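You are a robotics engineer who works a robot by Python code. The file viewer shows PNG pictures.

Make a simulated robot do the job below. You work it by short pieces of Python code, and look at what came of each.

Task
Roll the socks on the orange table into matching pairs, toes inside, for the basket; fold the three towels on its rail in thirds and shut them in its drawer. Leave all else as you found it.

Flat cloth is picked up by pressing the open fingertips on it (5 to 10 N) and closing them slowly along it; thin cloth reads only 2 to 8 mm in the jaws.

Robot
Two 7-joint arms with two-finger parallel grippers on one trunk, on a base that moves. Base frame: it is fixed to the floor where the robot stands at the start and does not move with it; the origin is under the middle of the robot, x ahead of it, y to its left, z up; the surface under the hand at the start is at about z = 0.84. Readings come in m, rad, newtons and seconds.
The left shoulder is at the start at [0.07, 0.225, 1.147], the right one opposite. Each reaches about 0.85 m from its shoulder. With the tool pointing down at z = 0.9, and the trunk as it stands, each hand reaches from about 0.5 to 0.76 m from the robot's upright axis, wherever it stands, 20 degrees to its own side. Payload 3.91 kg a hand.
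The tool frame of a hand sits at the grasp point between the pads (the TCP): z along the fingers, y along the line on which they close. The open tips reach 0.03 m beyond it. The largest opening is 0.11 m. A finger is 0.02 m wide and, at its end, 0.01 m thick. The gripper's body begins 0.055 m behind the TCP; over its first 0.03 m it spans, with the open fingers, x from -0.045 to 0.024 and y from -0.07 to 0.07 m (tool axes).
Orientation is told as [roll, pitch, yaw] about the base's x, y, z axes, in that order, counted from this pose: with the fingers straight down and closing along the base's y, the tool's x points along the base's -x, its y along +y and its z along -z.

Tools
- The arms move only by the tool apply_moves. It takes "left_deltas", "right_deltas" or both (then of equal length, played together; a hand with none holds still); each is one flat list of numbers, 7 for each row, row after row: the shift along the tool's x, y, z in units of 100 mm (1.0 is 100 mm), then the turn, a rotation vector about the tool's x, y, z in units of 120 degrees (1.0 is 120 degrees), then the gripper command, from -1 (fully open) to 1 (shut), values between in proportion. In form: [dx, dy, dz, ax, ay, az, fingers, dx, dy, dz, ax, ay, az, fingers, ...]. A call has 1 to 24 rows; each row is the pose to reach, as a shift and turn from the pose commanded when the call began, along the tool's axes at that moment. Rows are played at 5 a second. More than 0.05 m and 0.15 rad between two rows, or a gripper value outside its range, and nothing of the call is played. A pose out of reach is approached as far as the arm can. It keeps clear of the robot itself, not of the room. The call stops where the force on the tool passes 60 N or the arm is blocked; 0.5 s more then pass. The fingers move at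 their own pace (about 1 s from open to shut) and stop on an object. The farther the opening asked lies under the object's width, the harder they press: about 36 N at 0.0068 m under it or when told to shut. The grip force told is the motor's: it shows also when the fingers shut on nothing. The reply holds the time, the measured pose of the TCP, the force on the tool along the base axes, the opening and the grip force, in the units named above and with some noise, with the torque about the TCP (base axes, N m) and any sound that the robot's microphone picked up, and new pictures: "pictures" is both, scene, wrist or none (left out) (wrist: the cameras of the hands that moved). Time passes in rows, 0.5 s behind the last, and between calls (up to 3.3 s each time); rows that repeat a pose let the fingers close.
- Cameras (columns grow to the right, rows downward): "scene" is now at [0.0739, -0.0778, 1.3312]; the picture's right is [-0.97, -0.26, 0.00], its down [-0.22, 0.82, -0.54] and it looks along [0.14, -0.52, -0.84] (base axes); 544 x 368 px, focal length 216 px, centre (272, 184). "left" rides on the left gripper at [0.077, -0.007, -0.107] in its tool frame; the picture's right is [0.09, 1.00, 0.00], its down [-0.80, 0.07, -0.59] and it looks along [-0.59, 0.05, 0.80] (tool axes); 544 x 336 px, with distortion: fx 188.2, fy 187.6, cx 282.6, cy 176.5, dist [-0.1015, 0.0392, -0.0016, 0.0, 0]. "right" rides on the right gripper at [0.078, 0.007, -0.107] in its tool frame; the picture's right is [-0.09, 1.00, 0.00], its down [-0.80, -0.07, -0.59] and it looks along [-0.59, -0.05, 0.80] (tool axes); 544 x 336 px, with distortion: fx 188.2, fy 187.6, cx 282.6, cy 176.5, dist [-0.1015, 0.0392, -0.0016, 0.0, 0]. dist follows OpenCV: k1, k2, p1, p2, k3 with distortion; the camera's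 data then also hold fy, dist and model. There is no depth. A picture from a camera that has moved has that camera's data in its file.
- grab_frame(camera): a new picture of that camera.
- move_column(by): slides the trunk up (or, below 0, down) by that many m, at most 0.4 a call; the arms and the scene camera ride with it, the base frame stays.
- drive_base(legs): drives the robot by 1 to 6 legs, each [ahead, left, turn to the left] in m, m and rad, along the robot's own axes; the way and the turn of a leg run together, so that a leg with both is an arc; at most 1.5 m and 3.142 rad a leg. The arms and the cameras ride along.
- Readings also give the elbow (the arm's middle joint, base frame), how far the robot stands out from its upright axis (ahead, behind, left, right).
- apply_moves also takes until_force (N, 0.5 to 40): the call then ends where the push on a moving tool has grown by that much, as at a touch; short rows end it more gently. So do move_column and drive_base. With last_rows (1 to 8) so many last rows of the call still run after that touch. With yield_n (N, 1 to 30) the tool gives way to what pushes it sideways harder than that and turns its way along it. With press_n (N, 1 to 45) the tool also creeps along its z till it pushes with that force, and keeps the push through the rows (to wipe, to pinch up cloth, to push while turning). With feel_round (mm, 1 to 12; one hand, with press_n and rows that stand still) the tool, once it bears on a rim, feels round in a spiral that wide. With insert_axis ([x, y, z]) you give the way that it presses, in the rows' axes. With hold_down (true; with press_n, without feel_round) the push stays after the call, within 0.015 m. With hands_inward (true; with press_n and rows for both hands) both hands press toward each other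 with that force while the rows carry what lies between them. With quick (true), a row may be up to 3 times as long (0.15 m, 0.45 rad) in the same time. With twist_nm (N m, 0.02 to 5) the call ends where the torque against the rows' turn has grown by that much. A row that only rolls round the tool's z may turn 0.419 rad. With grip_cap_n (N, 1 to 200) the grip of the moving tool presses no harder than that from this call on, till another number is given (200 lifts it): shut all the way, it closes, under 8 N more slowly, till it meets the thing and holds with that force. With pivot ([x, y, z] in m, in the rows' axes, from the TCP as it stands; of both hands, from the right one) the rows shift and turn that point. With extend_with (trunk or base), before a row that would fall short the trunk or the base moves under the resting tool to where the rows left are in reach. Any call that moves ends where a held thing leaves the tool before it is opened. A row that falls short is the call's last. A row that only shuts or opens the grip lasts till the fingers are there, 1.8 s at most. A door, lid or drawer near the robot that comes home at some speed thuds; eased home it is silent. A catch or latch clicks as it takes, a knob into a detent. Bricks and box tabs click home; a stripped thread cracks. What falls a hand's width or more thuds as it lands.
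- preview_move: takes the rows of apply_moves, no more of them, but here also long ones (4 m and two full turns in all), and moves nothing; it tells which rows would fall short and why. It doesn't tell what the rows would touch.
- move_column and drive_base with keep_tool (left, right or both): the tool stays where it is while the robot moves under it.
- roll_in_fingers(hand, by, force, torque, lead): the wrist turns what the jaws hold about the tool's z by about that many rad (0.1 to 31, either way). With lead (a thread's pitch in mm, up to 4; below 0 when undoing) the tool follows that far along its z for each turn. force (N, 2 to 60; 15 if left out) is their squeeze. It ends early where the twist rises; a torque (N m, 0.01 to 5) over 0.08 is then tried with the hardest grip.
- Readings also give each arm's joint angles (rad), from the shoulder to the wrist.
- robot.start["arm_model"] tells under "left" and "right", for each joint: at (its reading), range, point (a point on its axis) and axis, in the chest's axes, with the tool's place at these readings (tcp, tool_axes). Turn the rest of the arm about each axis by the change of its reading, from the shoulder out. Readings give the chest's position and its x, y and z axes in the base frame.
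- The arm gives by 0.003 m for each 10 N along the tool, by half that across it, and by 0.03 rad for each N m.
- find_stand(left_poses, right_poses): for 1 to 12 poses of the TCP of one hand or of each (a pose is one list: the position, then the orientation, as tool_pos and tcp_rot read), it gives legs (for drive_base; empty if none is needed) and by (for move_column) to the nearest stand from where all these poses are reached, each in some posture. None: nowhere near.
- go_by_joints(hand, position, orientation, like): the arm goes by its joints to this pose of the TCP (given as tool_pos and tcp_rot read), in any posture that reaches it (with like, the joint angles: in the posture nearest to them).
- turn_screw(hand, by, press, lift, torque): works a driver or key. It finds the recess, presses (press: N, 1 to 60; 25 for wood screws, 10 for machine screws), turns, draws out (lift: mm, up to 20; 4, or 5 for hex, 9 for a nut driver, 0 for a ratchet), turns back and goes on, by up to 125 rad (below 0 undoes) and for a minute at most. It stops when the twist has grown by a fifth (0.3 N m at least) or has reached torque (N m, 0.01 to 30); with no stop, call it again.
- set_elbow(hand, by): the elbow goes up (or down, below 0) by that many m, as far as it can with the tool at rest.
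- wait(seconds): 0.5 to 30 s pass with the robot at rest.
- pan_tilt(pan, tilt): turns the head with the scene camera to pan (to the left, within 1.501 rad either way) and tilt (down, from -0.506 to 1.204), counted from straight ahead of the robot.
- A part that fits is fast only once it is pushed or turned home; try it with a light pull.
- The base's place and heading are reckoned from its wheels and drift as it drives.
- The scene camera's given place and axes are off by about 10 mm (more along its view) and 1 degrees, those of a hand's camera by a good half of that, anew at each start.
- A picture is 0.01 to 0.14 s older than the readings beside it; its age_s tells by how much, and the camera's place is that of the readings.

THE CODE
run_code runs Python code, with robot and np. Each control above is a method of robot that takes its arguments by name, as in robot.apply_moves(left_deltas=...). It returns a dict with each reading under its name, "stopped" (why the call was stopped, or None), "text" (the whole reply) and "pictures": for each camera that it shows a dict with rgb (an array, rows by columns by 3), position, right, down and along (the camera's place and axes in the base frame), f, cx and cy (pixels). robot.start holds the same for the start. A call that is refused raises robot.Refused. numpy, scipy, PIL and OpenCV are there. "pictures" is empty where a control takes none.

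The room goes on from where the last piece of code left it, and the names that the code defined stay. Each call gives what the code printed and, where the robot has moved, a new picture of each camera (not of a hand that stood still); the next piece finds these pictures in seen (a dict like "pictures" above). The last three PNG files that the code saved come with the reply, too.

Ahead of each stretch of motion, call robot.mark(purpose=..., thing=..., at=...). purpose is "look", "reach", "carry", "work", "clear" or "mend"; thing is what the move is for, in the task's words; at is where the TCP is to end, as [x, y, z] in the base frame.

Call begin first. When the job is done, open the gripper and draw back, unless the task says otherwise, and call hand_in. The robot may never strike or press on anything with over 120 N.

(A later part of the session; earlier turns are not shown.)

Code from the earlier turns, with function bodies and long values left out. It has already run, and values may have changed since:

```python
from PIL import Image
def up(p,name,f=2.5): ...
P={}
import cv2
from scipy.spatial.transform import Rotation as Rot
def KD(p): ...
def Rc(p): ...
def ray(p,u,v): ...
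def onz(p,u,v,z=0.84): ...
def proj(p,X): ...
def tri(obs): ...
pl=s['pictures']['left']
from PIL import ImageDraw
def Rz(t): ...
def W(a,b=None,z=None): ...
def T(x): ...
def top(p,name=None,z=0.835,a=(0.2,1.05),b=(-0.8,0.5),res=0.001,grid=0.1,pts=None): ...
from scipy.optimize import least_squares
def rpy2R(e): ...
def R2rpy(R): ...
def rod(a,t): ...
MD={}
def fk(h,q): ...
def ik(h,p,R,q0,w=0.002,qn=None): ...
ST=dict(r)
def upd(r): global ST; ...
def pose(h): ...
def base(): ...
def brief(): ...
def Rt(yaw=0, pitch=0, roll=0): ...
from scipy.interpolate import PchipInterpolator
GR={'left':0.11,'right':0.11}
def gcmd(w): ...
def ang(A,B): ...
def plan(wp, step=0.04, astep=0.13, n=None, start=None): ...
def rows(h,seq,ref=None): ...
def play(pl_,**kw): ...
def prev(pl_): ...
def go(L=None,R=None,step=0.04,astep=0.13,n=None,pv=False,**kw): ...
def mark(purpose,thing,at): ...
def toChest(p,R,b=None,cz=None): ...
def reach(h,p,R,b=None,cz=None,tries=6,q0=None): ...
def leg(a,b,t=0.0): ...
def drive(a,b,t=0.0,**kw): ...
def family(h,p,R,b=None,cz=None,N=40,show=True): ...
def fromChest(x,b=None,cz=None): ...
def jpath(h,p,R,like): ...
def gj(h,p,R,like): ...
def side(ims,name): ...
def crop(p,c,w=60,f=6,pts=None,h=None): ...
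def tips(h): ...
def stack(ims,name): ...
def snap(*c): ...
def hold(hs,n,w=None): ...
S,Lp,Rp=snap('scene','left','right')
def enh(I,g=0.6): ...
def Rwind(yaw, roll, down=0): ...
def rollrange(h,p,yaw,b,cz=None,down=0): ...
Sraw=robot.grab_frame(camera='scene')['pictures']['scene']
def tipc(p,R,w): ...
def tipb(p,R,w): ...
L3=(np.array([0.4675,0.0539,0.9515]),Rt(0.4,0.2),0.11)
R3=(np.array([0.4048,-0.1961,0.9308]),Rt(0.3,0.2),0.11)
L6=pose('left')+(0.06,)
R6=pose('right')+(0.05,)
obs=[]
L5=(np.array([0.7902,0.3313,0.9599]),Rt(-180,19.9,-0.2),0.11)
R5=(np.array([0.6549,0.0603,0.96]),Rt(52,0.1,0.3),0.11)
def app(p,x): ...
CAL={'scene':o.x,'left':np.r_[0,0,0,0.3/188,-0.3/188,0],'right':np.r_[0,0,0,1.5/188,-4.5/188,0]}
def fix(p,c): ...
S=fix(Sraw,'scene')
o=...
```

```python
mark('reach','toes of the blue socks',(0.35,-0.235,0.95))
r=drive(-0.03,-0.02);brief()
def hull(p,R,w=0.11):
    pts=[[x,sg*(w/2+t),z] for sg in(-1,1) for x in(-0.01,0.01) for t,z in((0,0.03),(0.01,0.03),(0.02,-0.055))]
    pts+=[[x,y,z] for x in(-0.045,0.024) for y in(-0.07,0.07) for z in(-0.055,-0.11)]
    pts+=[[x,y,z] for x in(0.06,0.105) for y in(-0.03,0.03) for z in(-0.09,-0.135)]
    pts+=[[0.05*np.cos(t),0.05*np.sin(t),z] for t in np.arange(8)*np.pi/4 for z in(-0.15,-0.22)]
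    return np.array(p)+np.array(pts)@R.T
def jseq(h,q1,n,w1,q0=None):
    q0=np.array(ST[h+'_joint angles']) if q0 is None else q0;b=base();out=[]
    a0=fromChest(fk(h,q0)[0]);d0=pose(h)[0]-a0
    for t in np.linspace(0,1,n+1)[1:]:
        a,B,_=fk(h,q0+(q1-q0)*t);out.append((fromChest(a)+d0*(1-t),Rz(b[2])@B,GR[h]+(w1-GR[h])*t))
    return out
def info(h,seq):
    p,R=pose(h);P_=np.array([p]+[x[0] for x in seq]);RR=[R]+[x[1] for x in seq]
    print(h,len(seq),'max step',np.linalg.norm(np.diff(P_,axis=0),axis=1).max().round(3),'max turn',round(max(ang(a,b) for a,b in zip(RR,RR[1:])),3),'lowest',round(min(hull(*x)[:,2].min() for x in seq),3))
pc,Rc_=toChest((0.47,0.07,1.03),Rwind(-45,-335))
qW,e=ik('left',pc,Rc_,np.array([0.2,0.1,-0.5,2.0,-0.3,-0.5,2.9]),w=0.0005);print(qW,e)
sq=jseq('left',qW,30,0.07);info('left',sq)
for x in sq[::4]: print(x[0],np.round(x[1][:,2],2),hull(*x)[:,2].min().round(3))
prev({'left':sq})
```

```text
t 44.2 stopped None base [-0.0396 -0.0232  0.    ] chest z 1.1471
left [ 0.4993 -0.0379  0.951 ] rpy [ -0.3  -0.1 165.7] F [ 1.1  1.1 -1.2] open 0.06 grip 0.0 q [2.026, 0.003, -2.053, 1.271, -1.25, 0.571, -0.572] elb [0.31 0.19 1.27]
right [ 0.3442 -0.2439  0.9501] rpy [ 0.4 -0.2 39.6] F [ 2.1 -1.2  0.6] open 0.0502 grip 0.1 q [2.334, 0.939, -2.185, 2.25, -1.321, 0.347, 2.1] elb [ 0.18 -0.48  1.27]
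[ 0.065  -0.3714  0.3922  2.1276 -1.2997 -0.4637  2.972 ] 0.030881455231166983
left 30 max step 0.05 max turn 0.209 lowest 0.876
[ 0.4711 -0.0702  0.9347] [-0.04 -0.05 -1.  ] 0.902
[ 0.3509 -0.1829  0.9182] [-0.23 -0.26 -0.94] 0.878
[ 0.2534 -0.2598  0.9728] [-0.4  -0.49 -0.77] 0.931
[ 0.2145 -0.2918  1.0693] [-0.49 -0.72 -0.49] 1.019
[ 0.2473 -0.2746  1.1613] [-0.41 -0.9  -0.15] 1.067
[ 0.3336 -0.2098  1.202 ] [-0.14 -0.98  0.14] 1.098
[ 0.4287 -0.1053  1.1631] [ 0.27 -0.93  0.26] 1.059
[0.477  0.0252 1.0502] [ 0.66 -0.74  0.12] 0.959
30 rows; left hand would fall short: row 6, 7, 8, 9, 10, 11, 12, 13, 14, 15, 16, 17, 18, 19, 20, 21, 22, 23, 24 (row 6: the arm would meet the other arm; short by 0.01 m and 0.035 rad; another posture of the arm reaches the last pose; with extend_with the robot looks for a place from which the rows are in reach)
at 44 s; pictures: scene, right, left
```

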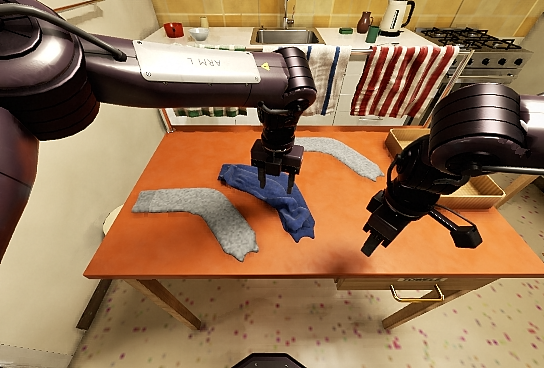

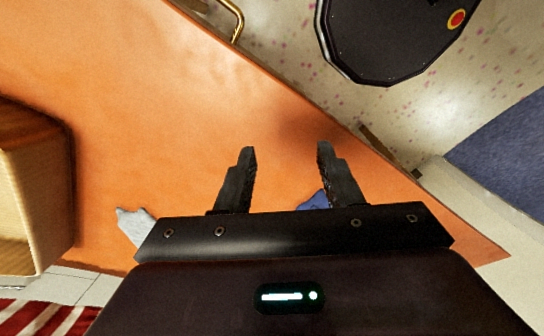

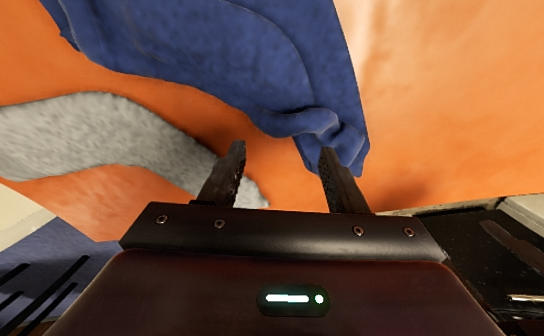

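```python
def wseq(keys,n):
    # keys: list of (pos,yaw,roll,down,opening); n rows per segment
    K=np.r_[0,np.cumsum(n)];V=np.array([np.r_[k[0],k[1:]] for k in keys],float);t=np.arange(1,K[-1]+1)
    Pp=PchipInterpolator(K,V[:,:3])(t);A=np.stack([np.interp(t,K,V[:,j]) for j in range(3,7)],1)
    return [(Pp[i],Rwind(*A[i,:3]),A[i,3]) for i in range(len(t))]
def prevk(h,seq,idx=None):
    # preview with unwrapped long rows
    idx=np.unique(np.linspace(0,len(seq)-1,min(len(seq),24)).round().astype(int))
    r=robot.preview_move(**{h+'_deltas':rows(h,[seq[i] for i in idx])});print(r['text'])
pL=pose('left')[0]
print(np.degrees(ang(Rwind(-45,-30.7,89.99),pose('left')[1])))
for yaw,roll in [(-45,-335),(-45,-320),(-30,-345),(-30,-360)]:
    keys=[(pL,yaw,yaw+14.3,89.99,0.06),((0.52,0.10,1.02),yaw,-150,45,0.07),((0.46,-0.02,1.0),yaw,roll,0,0.07),((0.52,-0.10,1.0),yaw,roll,0,0.07)]
    sq=wseq(keys,[16,24,4]);print(yaw,roll);info('left',sq);prevk('left',sq)
```

```text
0.3165404828347364
-45 -335
left 44 max step 0.03 max turn 0.141 lowest 0.924
left hand would fall short: row 14, 15, 16, 17, 18 (row 14: joint 3, 7 at its end (1 is at the shoulder); short by 0.001 m and 0.541 rad; another posture of the arm reaches the last pose; with extend_with the robot looks for a place from which the rows are in reach)
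-45 -320
left 44 max step 0.03 max turn 0.141 lowest 0.92
left hand would fall short: row 14, 15, 16, 17, 18, 19 (row 14: joint 3, 7 at its end (1 is at the shoulder); short by 0.001 m and 0.593 rad; another posture of the arm reaches the last pose; with extend_with the robot looks for a place from which the rows are in reach)
-30 -345
left 44 max step 0.03 max turn 0.156 lowest 0.926
left hand would fall short: row 12, 13, 14, 15, 16 (row 12: joint 3, 7 at its end (1 is at the shoulder); short by 0.001 m and 0.436 rad; another posture of the arm reaches the last pose; with extend_with the robot looks for a place from which the rows are in reach)
-30 -360
left 44 max step 0.03 max turn 0.156 lowest 0.926
left hand would fall short: row 12, 13, 14, 15 (row 12: joint 3, 7 at its end (1 is at the shoulder); short by 0.002 m and 0.401 rad; another posture of the arm reaches the last pose; with extend_with the robot looks for a place from which the rows are in reach)
at 44 s; pictures: scene
```

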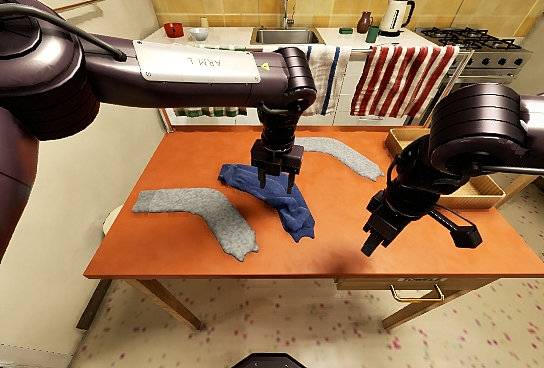

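```python
def rows(h,seq,ref=None):
    p0,Rr=ref or pose(h);o=[];last=np.zeros(3)
    for p,R,g in seq:
        v=Rot.from_matrix(Rr.T@R).as_rotvec();n=np.linalg.norm(v)
        if n>1e-6: v=min([v*(1+2*np.pi*k/n) for k in(-2,-1,0,1)],key=lambda x:np.linalg.norm(x-last))
        last=v
        o+=list((Rr.T@(p-p0))/0.1)+list(v/(2*np.pi/3))+[gcmd(g)]
    return [float(x) for x in o]
for yaw,roll in [(-45,-335),(-45,-300),(-30,-345)]:
    keys=[(pL,yaw,yaw+14.3,89.99,0.06),((0.52,0.10,1.02),yaw,-130,30,0.07),((0.48,0.0,1.0),yaw,-230,0,0.07),((0.46,-0.02,1.0),yaw,roll,0,0.07),((0.52,-0.10,1.0),yaw,roll,0,0.07)]
    sq=wseq(keys,[15,13,14,4]);print(yaw,roll);info('left',sq);prevk('left',sq)
```

```text
-45 -335
left 46 max step 0.032 max turn 0.14 lowest 0.905
every row is in reach
-45 -300
left 46 max step 0.032 max turn 0.14 lowest 0.905
every row is in reach
-30 -345
left 46 max step 0.032 max turn 0.152 lowest 0.905
every row is in reach
at 44 s; pictures: scene
```

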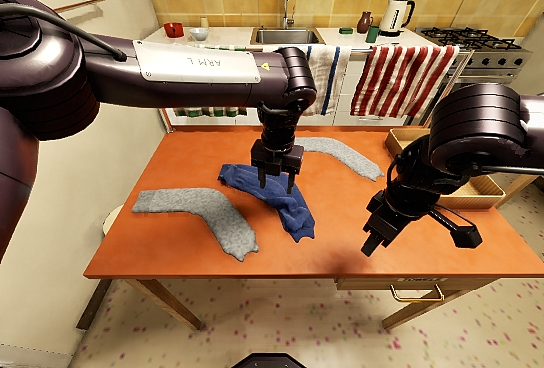

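```python
S,=snap('scene')
print(T(onz(S,297,242.5,0.845)),T(onz(S,315,238,0.845)))
YW=-40
sqL=wseq([(pL,YW,YW+14.3,89.99,0.06),((0.52,0.11,1.02),YW,-130,30,0.07)],[16])
pr_=plan({'right':[((0.39,-0.19,0.945),Rt(80),0.06),((0.452,-0.099,0.915),Rt(107),0.066)]},n=[8,8])
info('left',sqL);info('right',pr_['right'])
mark('reach','toes of the blue socks',(0.452,-0.099,0.915))
r=play({'left':sqL,'right':pr_['right']});brief()
S,Lp,Rp=snap('scene','left','right')
def tippts(h):
    p,R=pose(h);w=ST[h+'_opening']/2
    return [p+R@np.array([0,sg*(w+0.004),0.03]) for sg in(-1,1)]
side([top(Rp,z=0.847,a=(0.33,0.6),b=(-0.22,0.03),res=0.0004,grid=0.05,pts=tippts('right')),enh(top(Lp,z=0.847,a=(0.33,0.7),b=(-0.22,0.15),res=0.00055,grid=0.05,pts=tippts('right')))],'a.png')
```

```text
[ 0.3871 -0.0919  0.845 ] [ 0.4    -0.1386  0.845 ]
left 16 max step 0.01 max turn 0.134 lowest 0.923
right 16 max step 0.017 max turn 0.088 lowest 0.885
t 49.1 stopped None base [-0.0397 -0.0232  0.    ] chest z 1.1473
left [0.5219 0.1097 1.0187] rpy [  53.2  -33.9 -107.4] F [-0.6 -0.  -2. ] open 0.0692 grip 0.1 q [1.681, 1.213, -1.677, 2.121, -0.51, -0.166, 0.827] elb [0.16 0.48 1.16]
right [ 0.454  -0.0995  0.9141] rpy [ -0.1   0.2 106.8] F [-0.5 -0.5  0.3] open 0.0671 grip 0.1 q [2.108, 0.312, -2.173, 1.719, -1.08, 0.438, 1.066] elb [ 0.29 -0.32  1.29]
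  >> left joints allow a turn about the tool's z of: [3.84, -2.094]
  >> right joints allow a turn about the tool's z of: [2.094, -4.189]
at 49 s; pictures: scene, right, left, a.png
```

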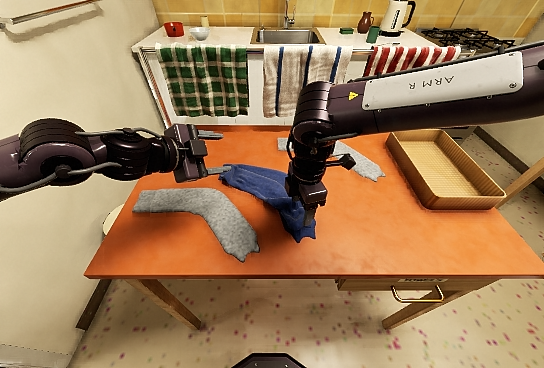

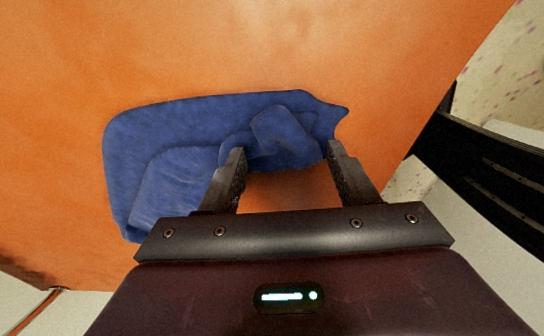

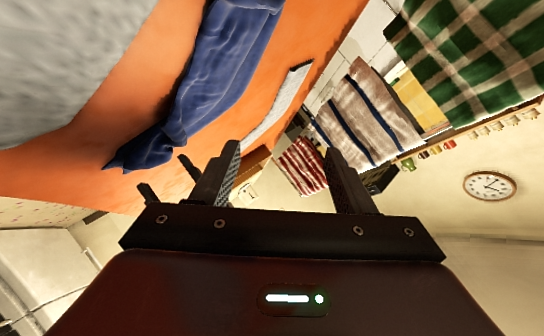

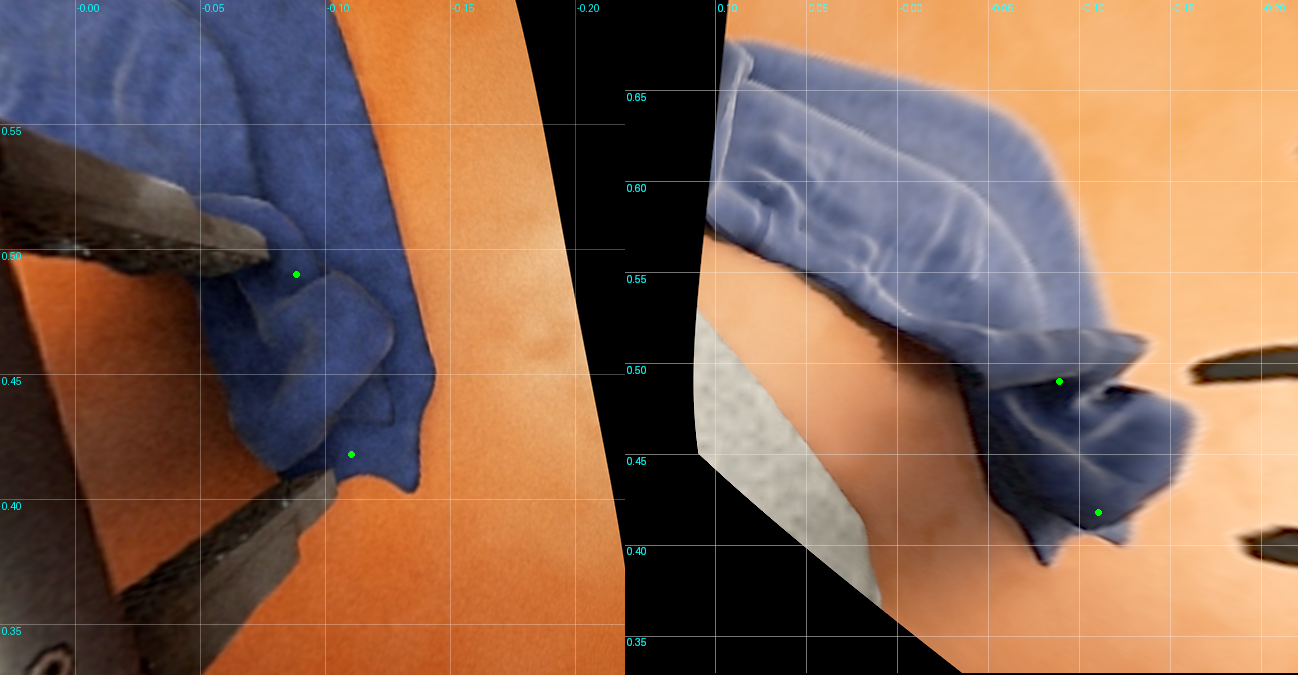

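```python
def pinch(hs,still=5,close=10,N=7):
    w={h:np.r_[np.full(still,GR[h]),np.linspace(GR[h],0,close+1)[1:],0,0,0] for h in hs}
    return play(hold(hs,0,w),press_n=N)
mark('reach','toes of the blue socks',(0.455,-0.097,0.874))
go(R=[((0.455,-0.097,0.886),Rt(107),0.066)],step=0.015)
r=pinch(['right']);brief()
S,Lp,Rp=snap('scene','left','right')
side([enh(crop(Rp,(270,135),80,4,h=70)),enh(crop(Lp,(170,150),80,4,h=70))],'a.png')
```

```text
t 60.6 stopped None base [-0.0397 -0.0232  0.    ] chest z 1.1473
left [0.5213 0.1105 1.0189] rpy [  53.3  -34.  -107.4] F [-1.   0.3 -0.4] open 0.0692 grip 0.0 q [1.681, 1.211, -1.677, 2.121, -0.51, -0.166, 0.827] elb [0.16 0.48 1.16]
right [ 0.4552 -0.0959  0.8739] rpy [ -0.2  -0.4 107.4] F [ 1.4 -0.5  7. ] open 0.0074 grip 11.6 q [2.016, 0.297, -2.196, 1.689, -1.033, 0.365, 1.056] elb [ 0.3  -0.32  1.26]
  >> right joints allow a turn about the tool's z of: [2.094, -4.189]
at 61 s; pictures: scene, right, a.png
```

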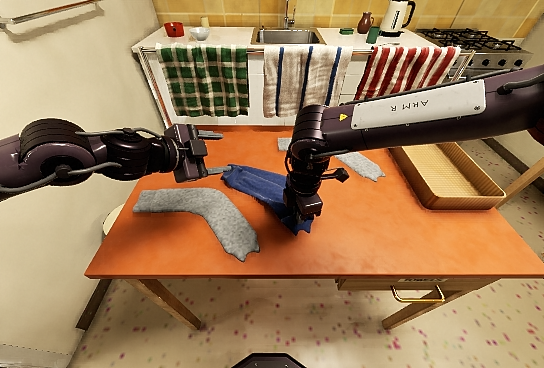

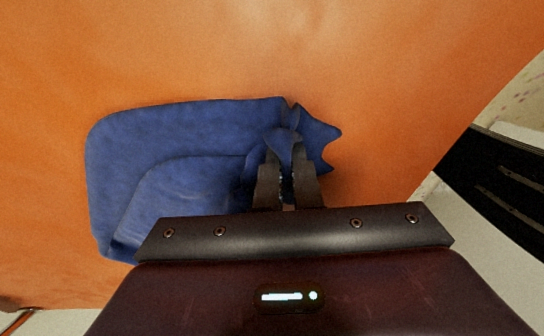

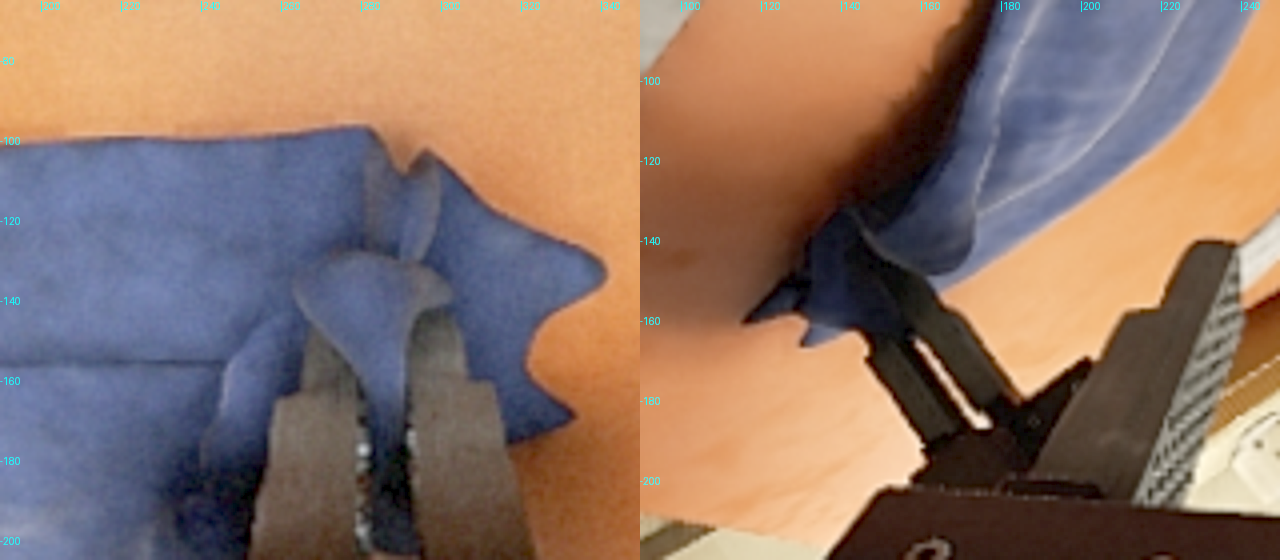

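```python
from scipy.spatial.distance import cdist
pL=pose('left')[0]
sqL=wseq([(pL,YW,-130,30,0.07),((0.47,0.05,1.05),YW,-230,0,0.07),((0.43,-0.03,1.06),YW,-340,0,0.07)],[13,14])
sqR=plan({'right':[((0.475,-0.10,0.95),Rt(112),0),((0.54,-0.125,1.11),Rt(140),0),(None,None,0)]},n=[7,13,7])['right']
print(min(cdist(hull(*a),hull(*b)).min() for a,b in zip(sqL,sqR)));info('left',sqL);info('right',sqR)
prev({'left':sqL,'right':sqR})
```

```text
0.06769342880088129
left 27 max step 0.007 max turn 0.14 lowest 0.95
right 27 max step 0.018 max turn 0.038 lowest 0.854
27 rows; every row is in reach
at 61 s; pictures: scene
```

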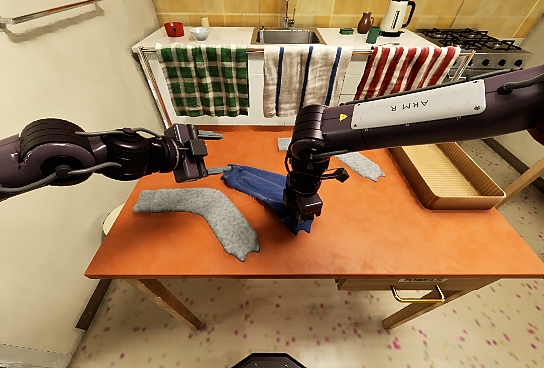

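```python
mark('work','blue socks, lifted by the toes for rolling',(0.54,-0.125,1.11))
r=play({'left':sqL,'right':sqR});brief()
S,Lp,Rp=snap('scene','left','right')
side([enh(crop(S,(290,170),80,4,h=90)),enh(crop(Lp,(285,170),85,4,h=90))],'a.png')
```

```text
t 68.2 stopped None base [-0.0397 -0.0232  0.    ] chest z 1.1476
left [ 0.4297 -0.0298  1.06  ] rpy [-90.6  68.8  49.4] F [-1.3 -0.2 -3.3] open 0.0692 grip 0.0 q [-0.161, -0.159, -0.211, 2.382, -0.661, -0.665, 3.007] elb [0.01 0.15 0.85]
right [ 0.5396 -0.126   1.1104] rpy [  0.   -0.2 139.9] F [ 0.2 -2.3 -0.9] open 0.007 grip 10.5 q [2.424, 0.03, -2.457, 1.162, -1.218, 1.093, 0.058] elb [ 0.24 -0.24  1.36]
  >> left joints allow a turn about the tool's z of: [6.283, 0.0]
  >> right joints allow a turn about the tool's z of: [2.967, -3.142]
at 68 s; pictures: scene, right, left, a.png
```

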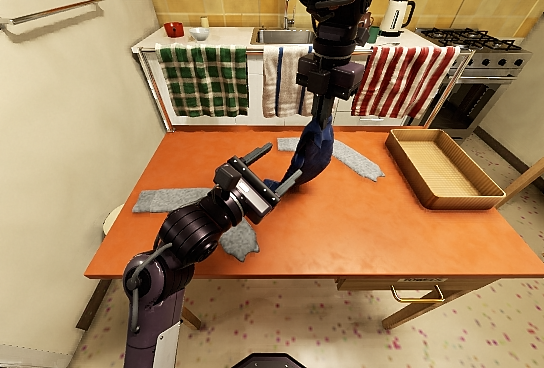

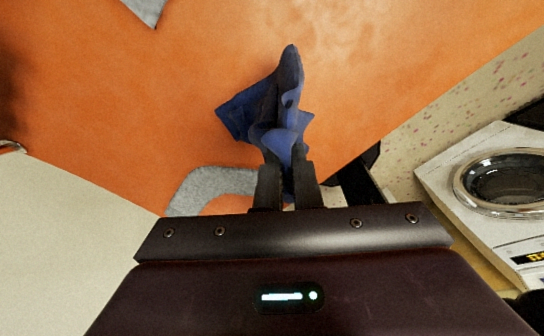

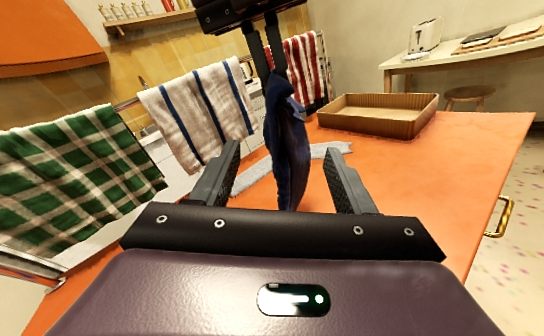

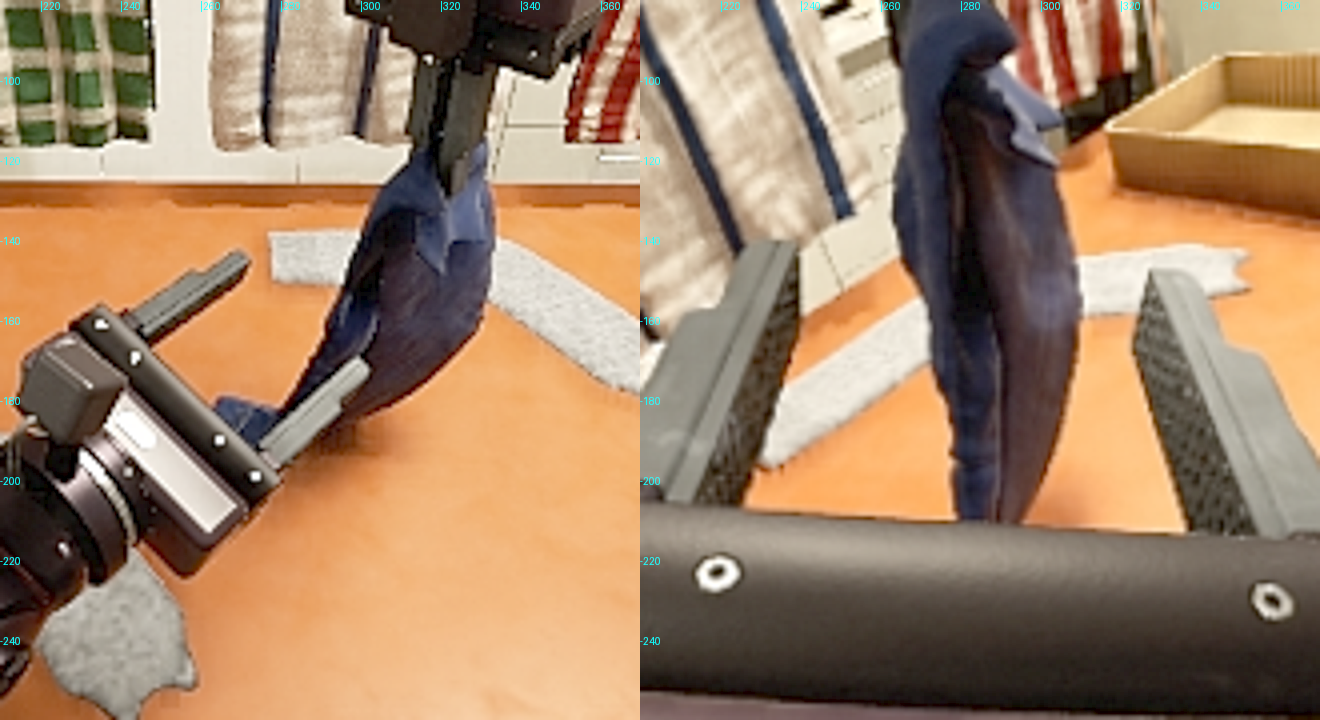

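```python
def plane(p,o,ex,ey,xr,yr,res=0.0005,grid=0.05,pts=None):
    o,ex,ey=map(np.array,(o,ex,ey));xs=np.arange(xr[0],xr[1],res);ys=np.arange(yr[1],yr[0],-res);XX,YY=np.meshgrid(xs,ys)
    X=W(o+XX.reshape(-1,1)*ex+YY.reshape(-1,1)*ey);uv=proj(p,X).astype(np.float32)-0.5
    I=Image.fromarray(cv2.remap(p['rgb'],uv[:,0].reshape(XX.shape),uv[:,1].reshape(XX.shape),cv2.INTER_CUBIC));d=ImageDraw.Draw(I,'RGBA')
    for g in np.arange(np.ceil(xr[0]/grid)*grid,xr[1],grid):
        x=(g-xr[0])/res;d.line([(x,0),(x,I.height)],fill=(255,255,255,80));d.text((x+2,2),f'{g:.2f}',fill=(0,255,255,255))
    for g in np.arange(np.ceil(yr[0]/grid)*grid,yr[1],grid):
        y=(yr[1]-g)/res;d.line([(0,y),(I.width,y)],fill=(255,255,255,80));d.text((2,y),f'{g:.2f}',fill=(0,255,255,255))
    return I
v=np.array([np.cos(np.radians(YW)),np.sin(np.radians(YW)),0]);u=np.array([-v[1],v[0],0]);Z=np.array([0,0,1.])
pR=pose('right')[0]
side([enh(plane(S,[pR[0],pR[1],0],v,Z,(-0.15,0.15),(0.82,1.15))),enh(crop(Rp,(275,120),75,4,h=85))],'a.png')
```

```text
at 68 s; pictures: a.png
```

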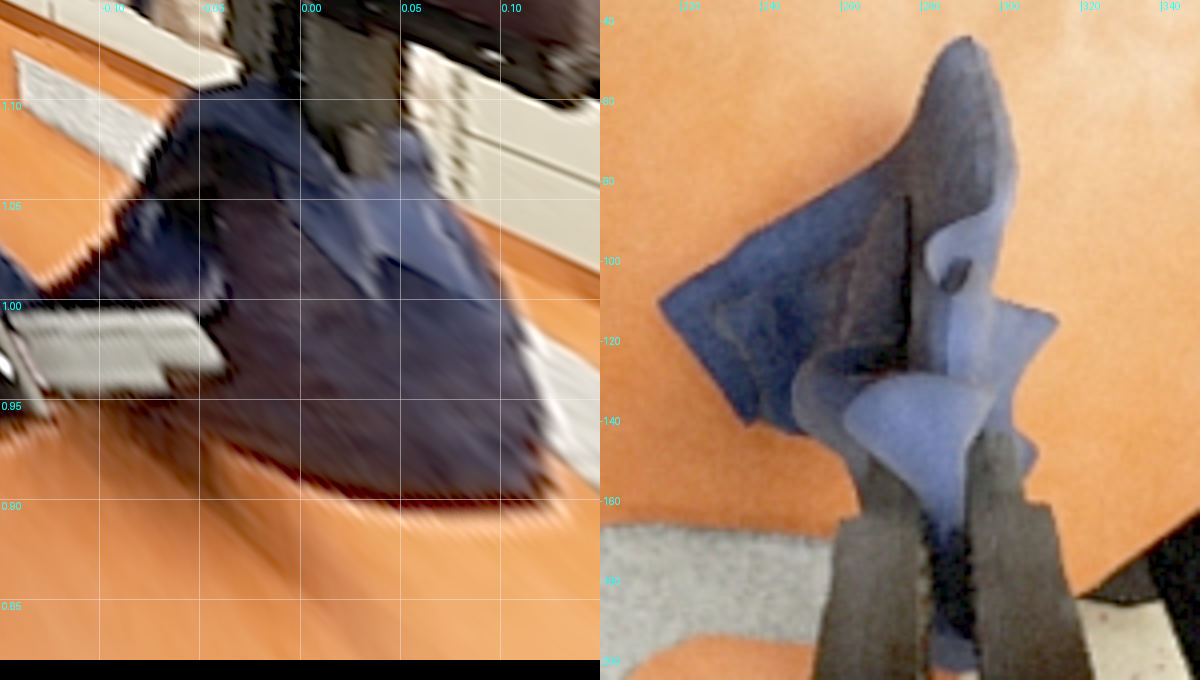

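```python
pC=np.array([pR[0],pR[1],1.059])+0.008*v
pL=pose('left')[0]
sq=wseq([(pL,YW,-340,0,0.07),(pC,YW,-340,0,0.06)],[7])
prev({'left':sq})
mark('reach','toes of the blue socks',pC)
r=play({'left':sq});brief()
S,Lp,Rp=snap('scene','left','right')
side([enh(crop(S,(305,150),55,4,h=70)),enh(crop(Lp,(285,140),60,4,h=80)),enh(crop(Rp,(280,130),60,4,h=80))],'a.png')
```

```text
7 rows; every row is in reach
t 70.9 stopped None base [-0.0397 -0.0232  0.    ] chest z 1.1476
left [ 0.5469 -0.1297  1.0578] rpy [-88.8  70.   51.5] F [-2.1  1.  -1.6] open 0.06 grip 0.1 q [0.305, -0.12, -0.483, 1.866, -0.237, -0.604, 2.965] elb [0.14 0.16 0.87]
right [ 0.5396 -0.1261  1.1097] rpy [  0.   -0.2 139.9] F [ 0.4 -1.7 -0.3] open 0.007 grip 11.1 q [2.426, 0.033, -2.454, 1.169, -1.22, 1.089, 0.061] elb [ 0.24 -0.24  1.36]
  >> left joints allow a turn about the tool's z of: [6.283, 0.0]
at 71 s; pictures: scene, left, a.png
```

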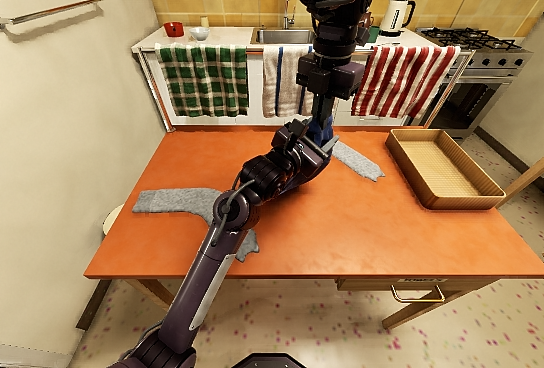

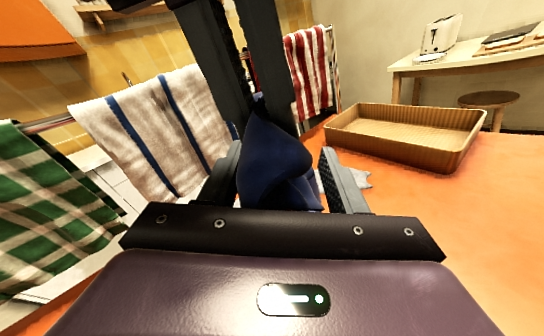

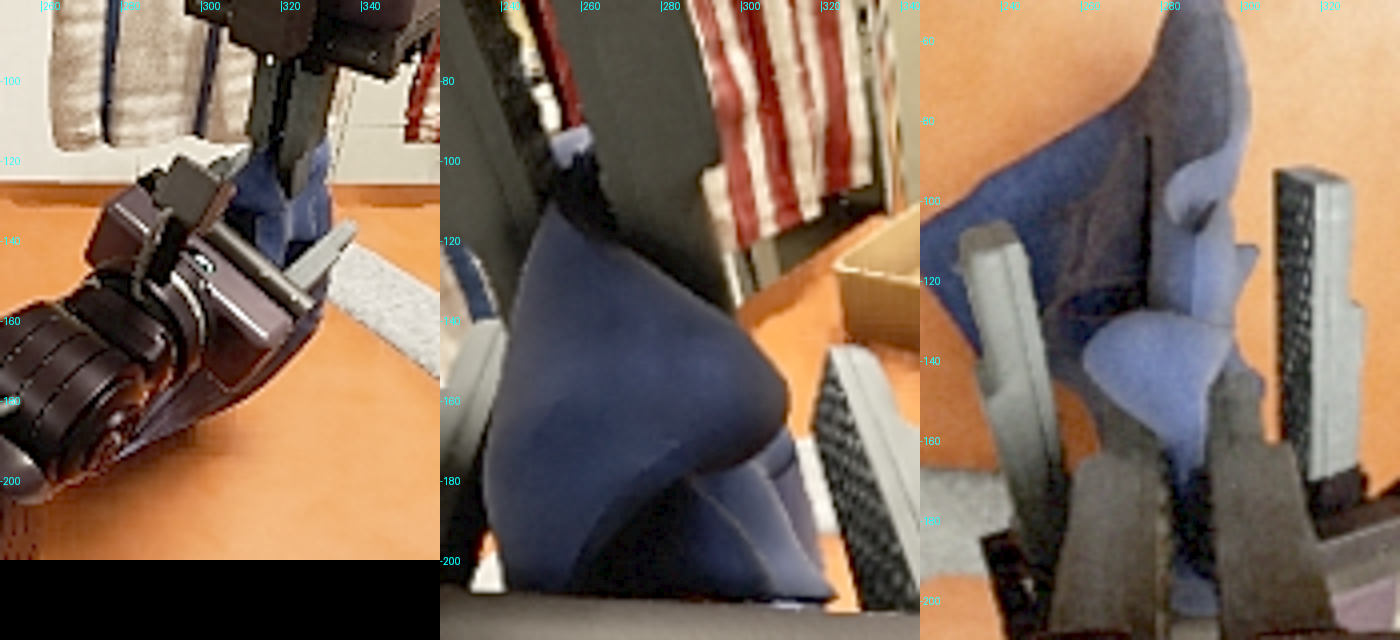

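```python
mark('work','blue socks, rolled from the toes',pC)
pL=pose('left')[0];pR=pose('right')[0]
sqL=wseq([(pL,YW,-340,0,0.06),(pC,YW,-340,0,0.0),(pC,YW,-340,0,0.0),(pC-[0,0,0.02],YW,-340,0,0.0)],[5,6,6])
sqR=plan({'right':[(None,None,0),(None,None,0.04),(None,None,0.04),(pR+[0,0,0.025]+0.015*v,None,0.05),(pR+[0,0,0.035]+0.07*v,None,0.08)]},n=[7,2,2,3,3])['right']
prev({'left':sqL,'right':sqR})
r=play({'left':sqL,'right':sqR});brief()
S,Lp,Rp=snap('scene','left','right')
side([enh(crop(S,(305,150),55,4,h=70)),enh(crop(Lp,(285,140),60,4,h=80)),enh(crop(Rp,(280,130),60,4,h=80))],'a.png')
```

```text
17 rows; right hand would fall short: row 16, 17 (row 16: joint 3, 5 at its end (1 is at the shoulder); short by 0.021 m and 0.0 rad; the last pose is in reach with the trunk moved by 0.1 m; with extend_with the robot looks for a place from which the rows are in reach)
t 76.4 stopped None base [-0.0397 -0.0232  0.    ] chest z 1.1468
left [ 0.545  -0.1312  1.0447] rpy [-91.2  69.8  48.8] F [ 0.1  0.3 -2.3] open 0.0059 grip 21.9 q [0.279, -0.112, -0.489, 1.855, -0.236, -0.552, 2.948] elb [0.13 0.16 0.87]
right [ 0.5585 -0.1432  1.1389] rpy [ -0.5   0.1 140. ] F [ 1.8 -2.   0.3] open 0.0701 grip 0.1 q [2.36, -0.063, -2.539, 0.89, -1.468, 1.196, -0.276] elb [ 0.26 -0.22  1.35]
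  >> right hand out of reach, approached as far as the arm can: row 16 (row 16: joint 3, 5 at its end (1 is at the shoulder); short by 0.021 m and 0.0 rad)
  >> left joints allow a turn about the tool's z of: [6.283, 0.0]
  >> right joints allow a turn about the tool's z of: [3.142, -2.793]
at 76 s; pictures: scene, right, left, a.png
```

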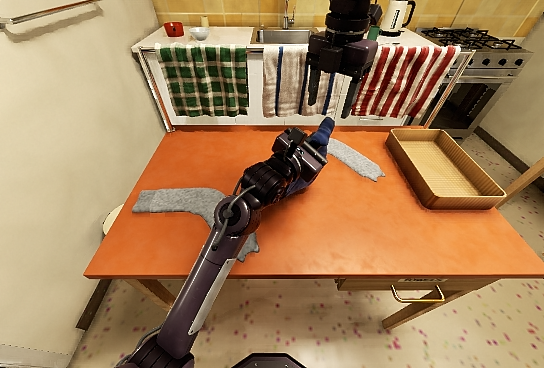

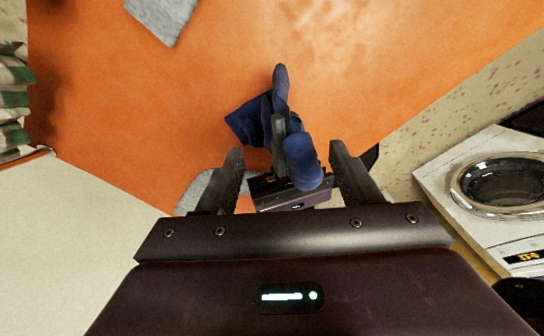

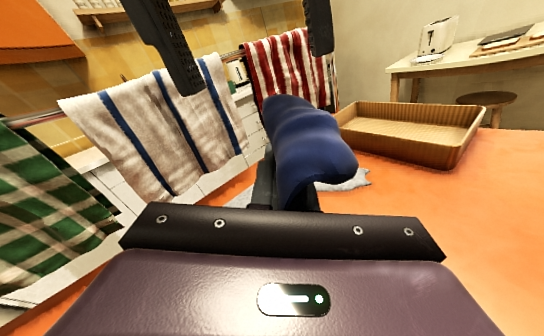

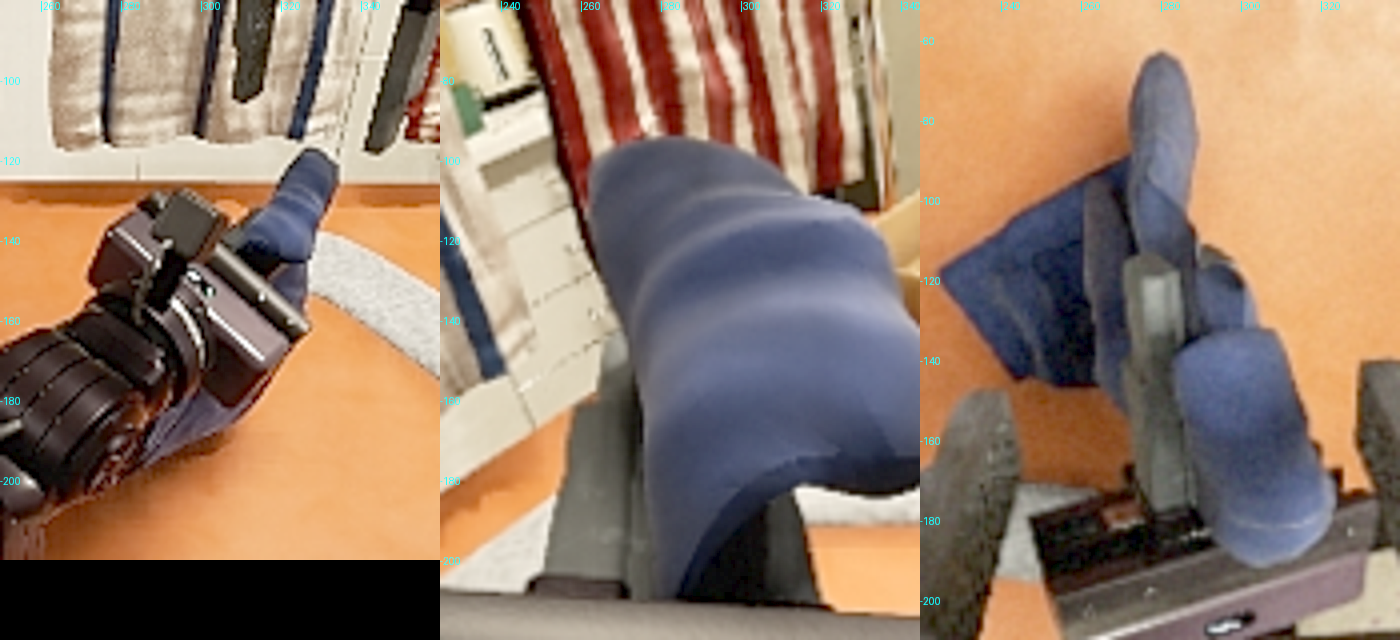

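```python
pL=pose('left')[0];pR=pose('right')[0]
pW=np.array([0.535,-0.125,1.03])
sqL=wseq([(pL,YW,-340,0,0),(pW,YW,-260,-12,0),(pW,YW,-160,-12,0)],[10,12])
sqR=plan({'right':[(np.r_[(pW+0.05*v)[:2],1.12],None,0.09)]},n=[22])['right']
info('left',sqL);prev({'left':sqL,'right':sqR})
```

```text
left 22 max step 0.003 max turn 0.145 lowest 0.895
22 rows; every row is in reach
at 76 s; pictures: scene
```

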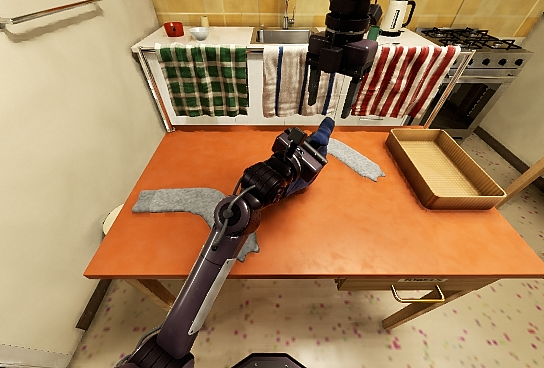

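```python
pW=np.array([0.535,-0.125,1.045])
sqL=wseq([(pL,YW,-340,0,0),(pW,YW,-260,-12,0),(pW,YW,-160,-12,0)],[10,12])
sqR=plan({'right':[(np.r_[(pW+0.045*v)[:2],1.125],None,0.09)]},n=[22])['right']
r=play({'left':sqL,'right':sqR});brief()
S,Lp,Rp=snap('scene','left','right')
side([enh(crop(S,(305,160),55,4,h=70)),enh(crop(Lp,(285,140),60,4,h=80)),enh(crop(Rp,(280,130),60,4,h=80))],'a.png')
```

```text
t 81.5 stopped None base [-0.0397 -0.0232  0.    ] chest z 1.1472
left [ 0.5358 -0.1246  1.045 ] rpy [ 122.  -67. -160.] F [-1.4  0.4 -3.5] open 0.0055 grip 22.5 q [0.756, 0.422, -1.199, 1.831, 0.408, -0.309, 0.349] elb [0.23 0.31 0.95]
right [ 0.569  -0.1533  1.1246] rpy [ -0.4   0.2 140.1] F [-0.4  0.2 -0.7] open 0.0902 grip 0.0 q [2.321, -0.042, -2.538, 0.876, -1.443, 1.162, -0.276] elb [ 0.27 -0.22  1.34]
  >> left joints allow a turn about the tool's z of: [4.189, -3.142]
  >> right joints allow a turn about the tool's z of: [3.316, -2.793]
at 82 s; pictures: scene, right, left, a.png
```

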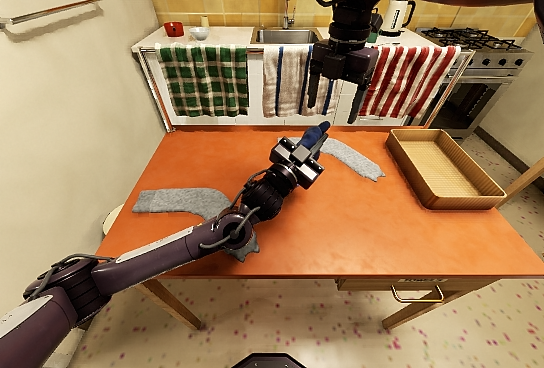

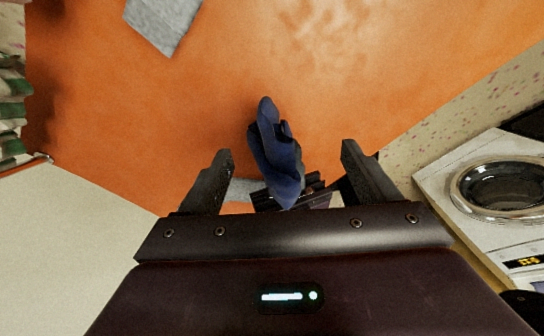

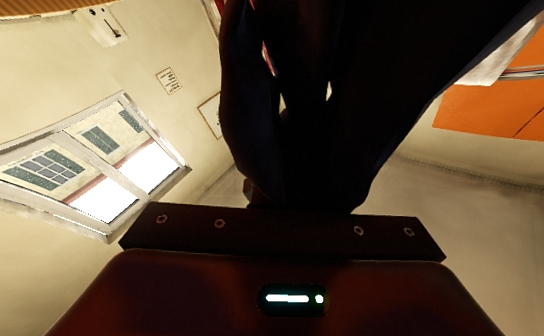

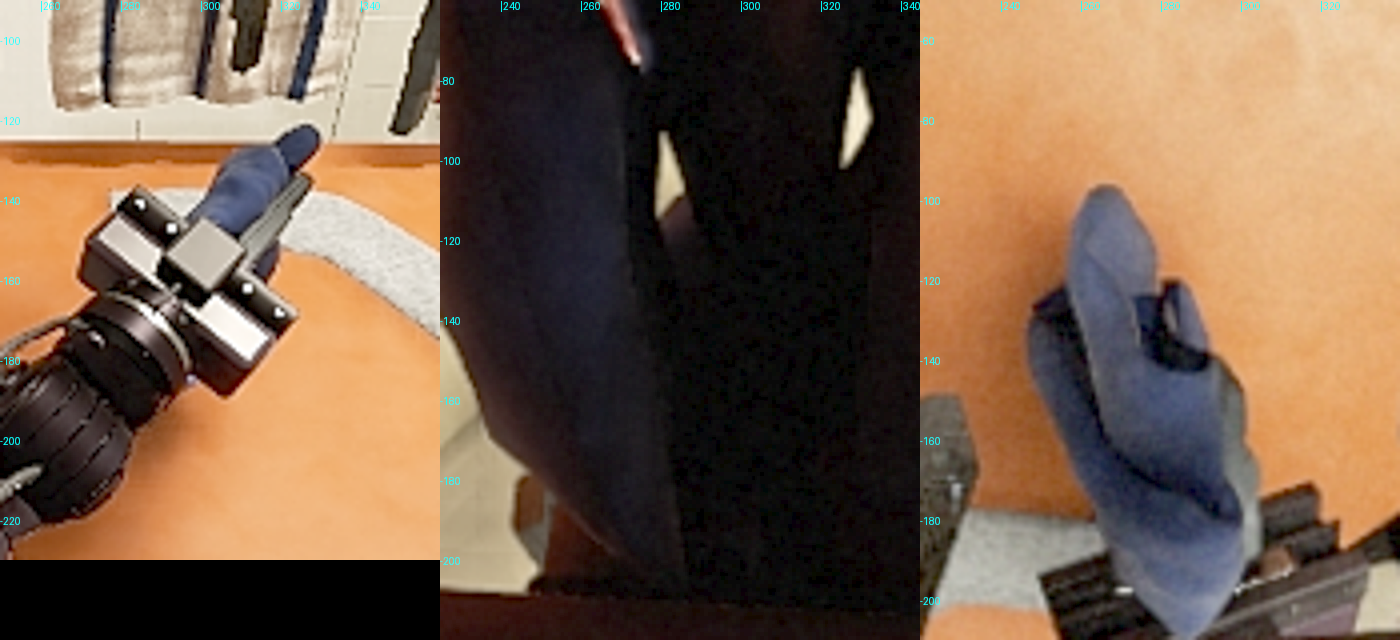

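```python
enh(crop(Lp,(330,115),140,4,h=115),0.4).save('a.png')
```

```text
at 82 s; pictures: a.png
```

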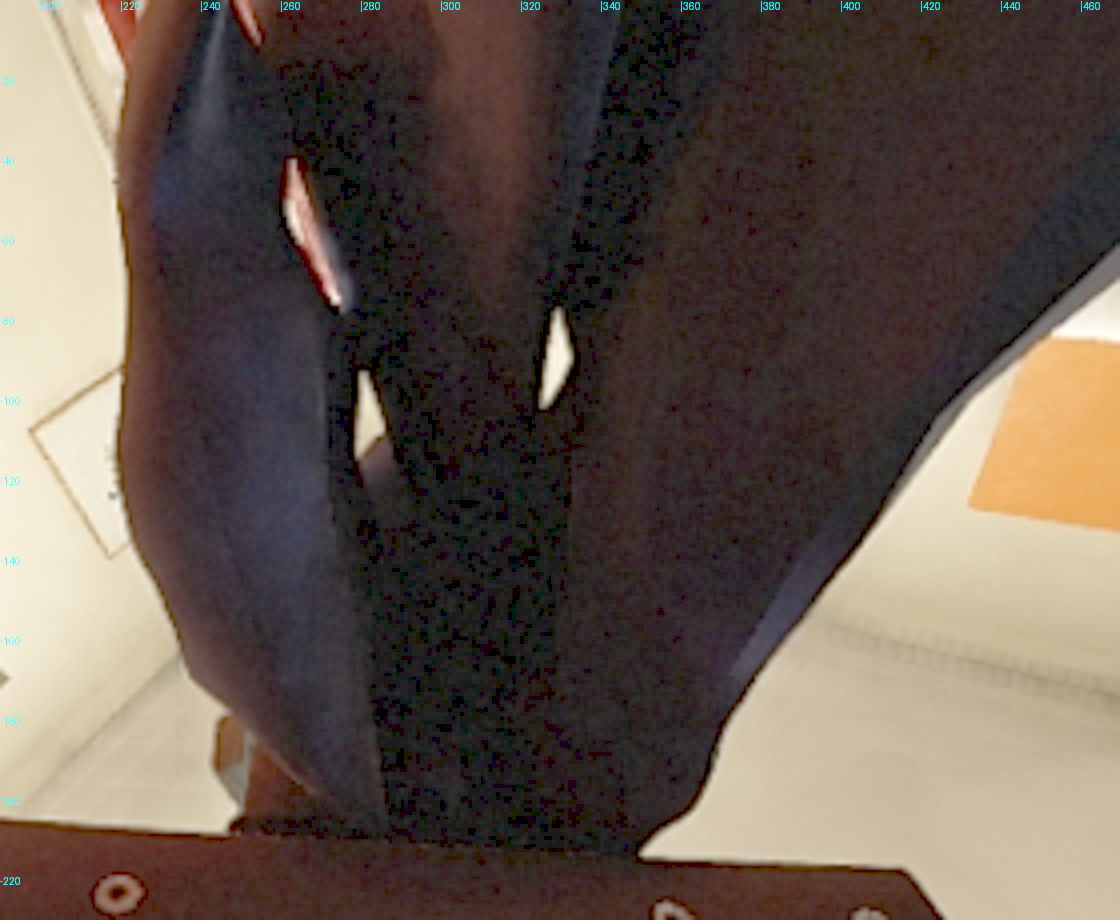

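```python
pL=pose('left')[0]
sqL=wseq([(pL,YW,-160,-12,0),(pW,YW,-96,-2,0),(pW,YW,75,-2,0)],[8,12])
prev({'left':sqL})
```

```text
20 rows; every row is in reach
at 83 s; pictures: scene
```

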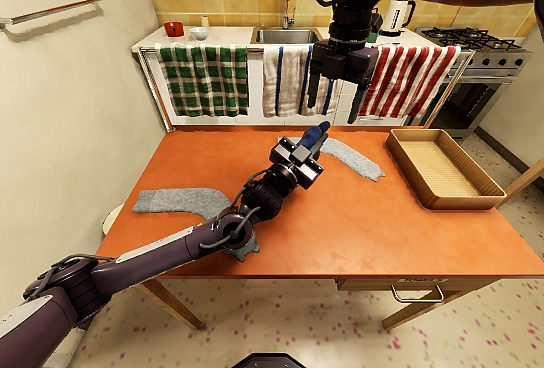

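```python
def ok(pl_):
    n=len(next(iter(pl_.values())));idx=np.unique(np.linspace(0,n-1,min(n,24)).round().astype(int))
    r=robot.preview_move(**{h+'_deltas':rows(h,[q[i] for i in idx]) for h,q in pl_.items()})
    good='every row is in reach' in r['text'] and 'fall short' not in r['text']
    if not good: print('NOT PLAYED:',r['text'])
    return good
if ok({'left':sqL}):
    r=play({'left':sqL});brief()
    S,Lp,Rp=snap('scene','left','right')
    side([enh(crop(S,(305,160),55,4,h=70)),enh(crop(Lp,(285,140),70,4,h=80)),enh(crop(Rp,(280,140),60,4,h=80))],'a.png')
```

```text
t 87.9 stopped None base [-0.0397 -0.0232  0.    ] chest z 1.1476
left [ 0.535  -0.1249  1.0449] rpy [-92.1  15.3  49.4] F [-1.4  0.2 -0.8] open 0.0057 grip 22.3 q [1.831, 0.361, -2.264, 1.871, 0.628, -0.747, -2.822] elb [0.32 0.3  1.21]
right [ 0.569  -0.1535  1.1248] rpy [ -0.5   0.2 140.1] F [-0.1 -0.  -1.3] open 0.0902 grip 0.1 q [2.321, -0.04, -2.532, 0.878, -1.445, 1.159, -0.274] elb [ 0.27 -0.22  1.34]
  >> left joints allow a turn about the tool's z of: [0.524, -6.283]
at 88 s; pictures: scene, left, a.png
```

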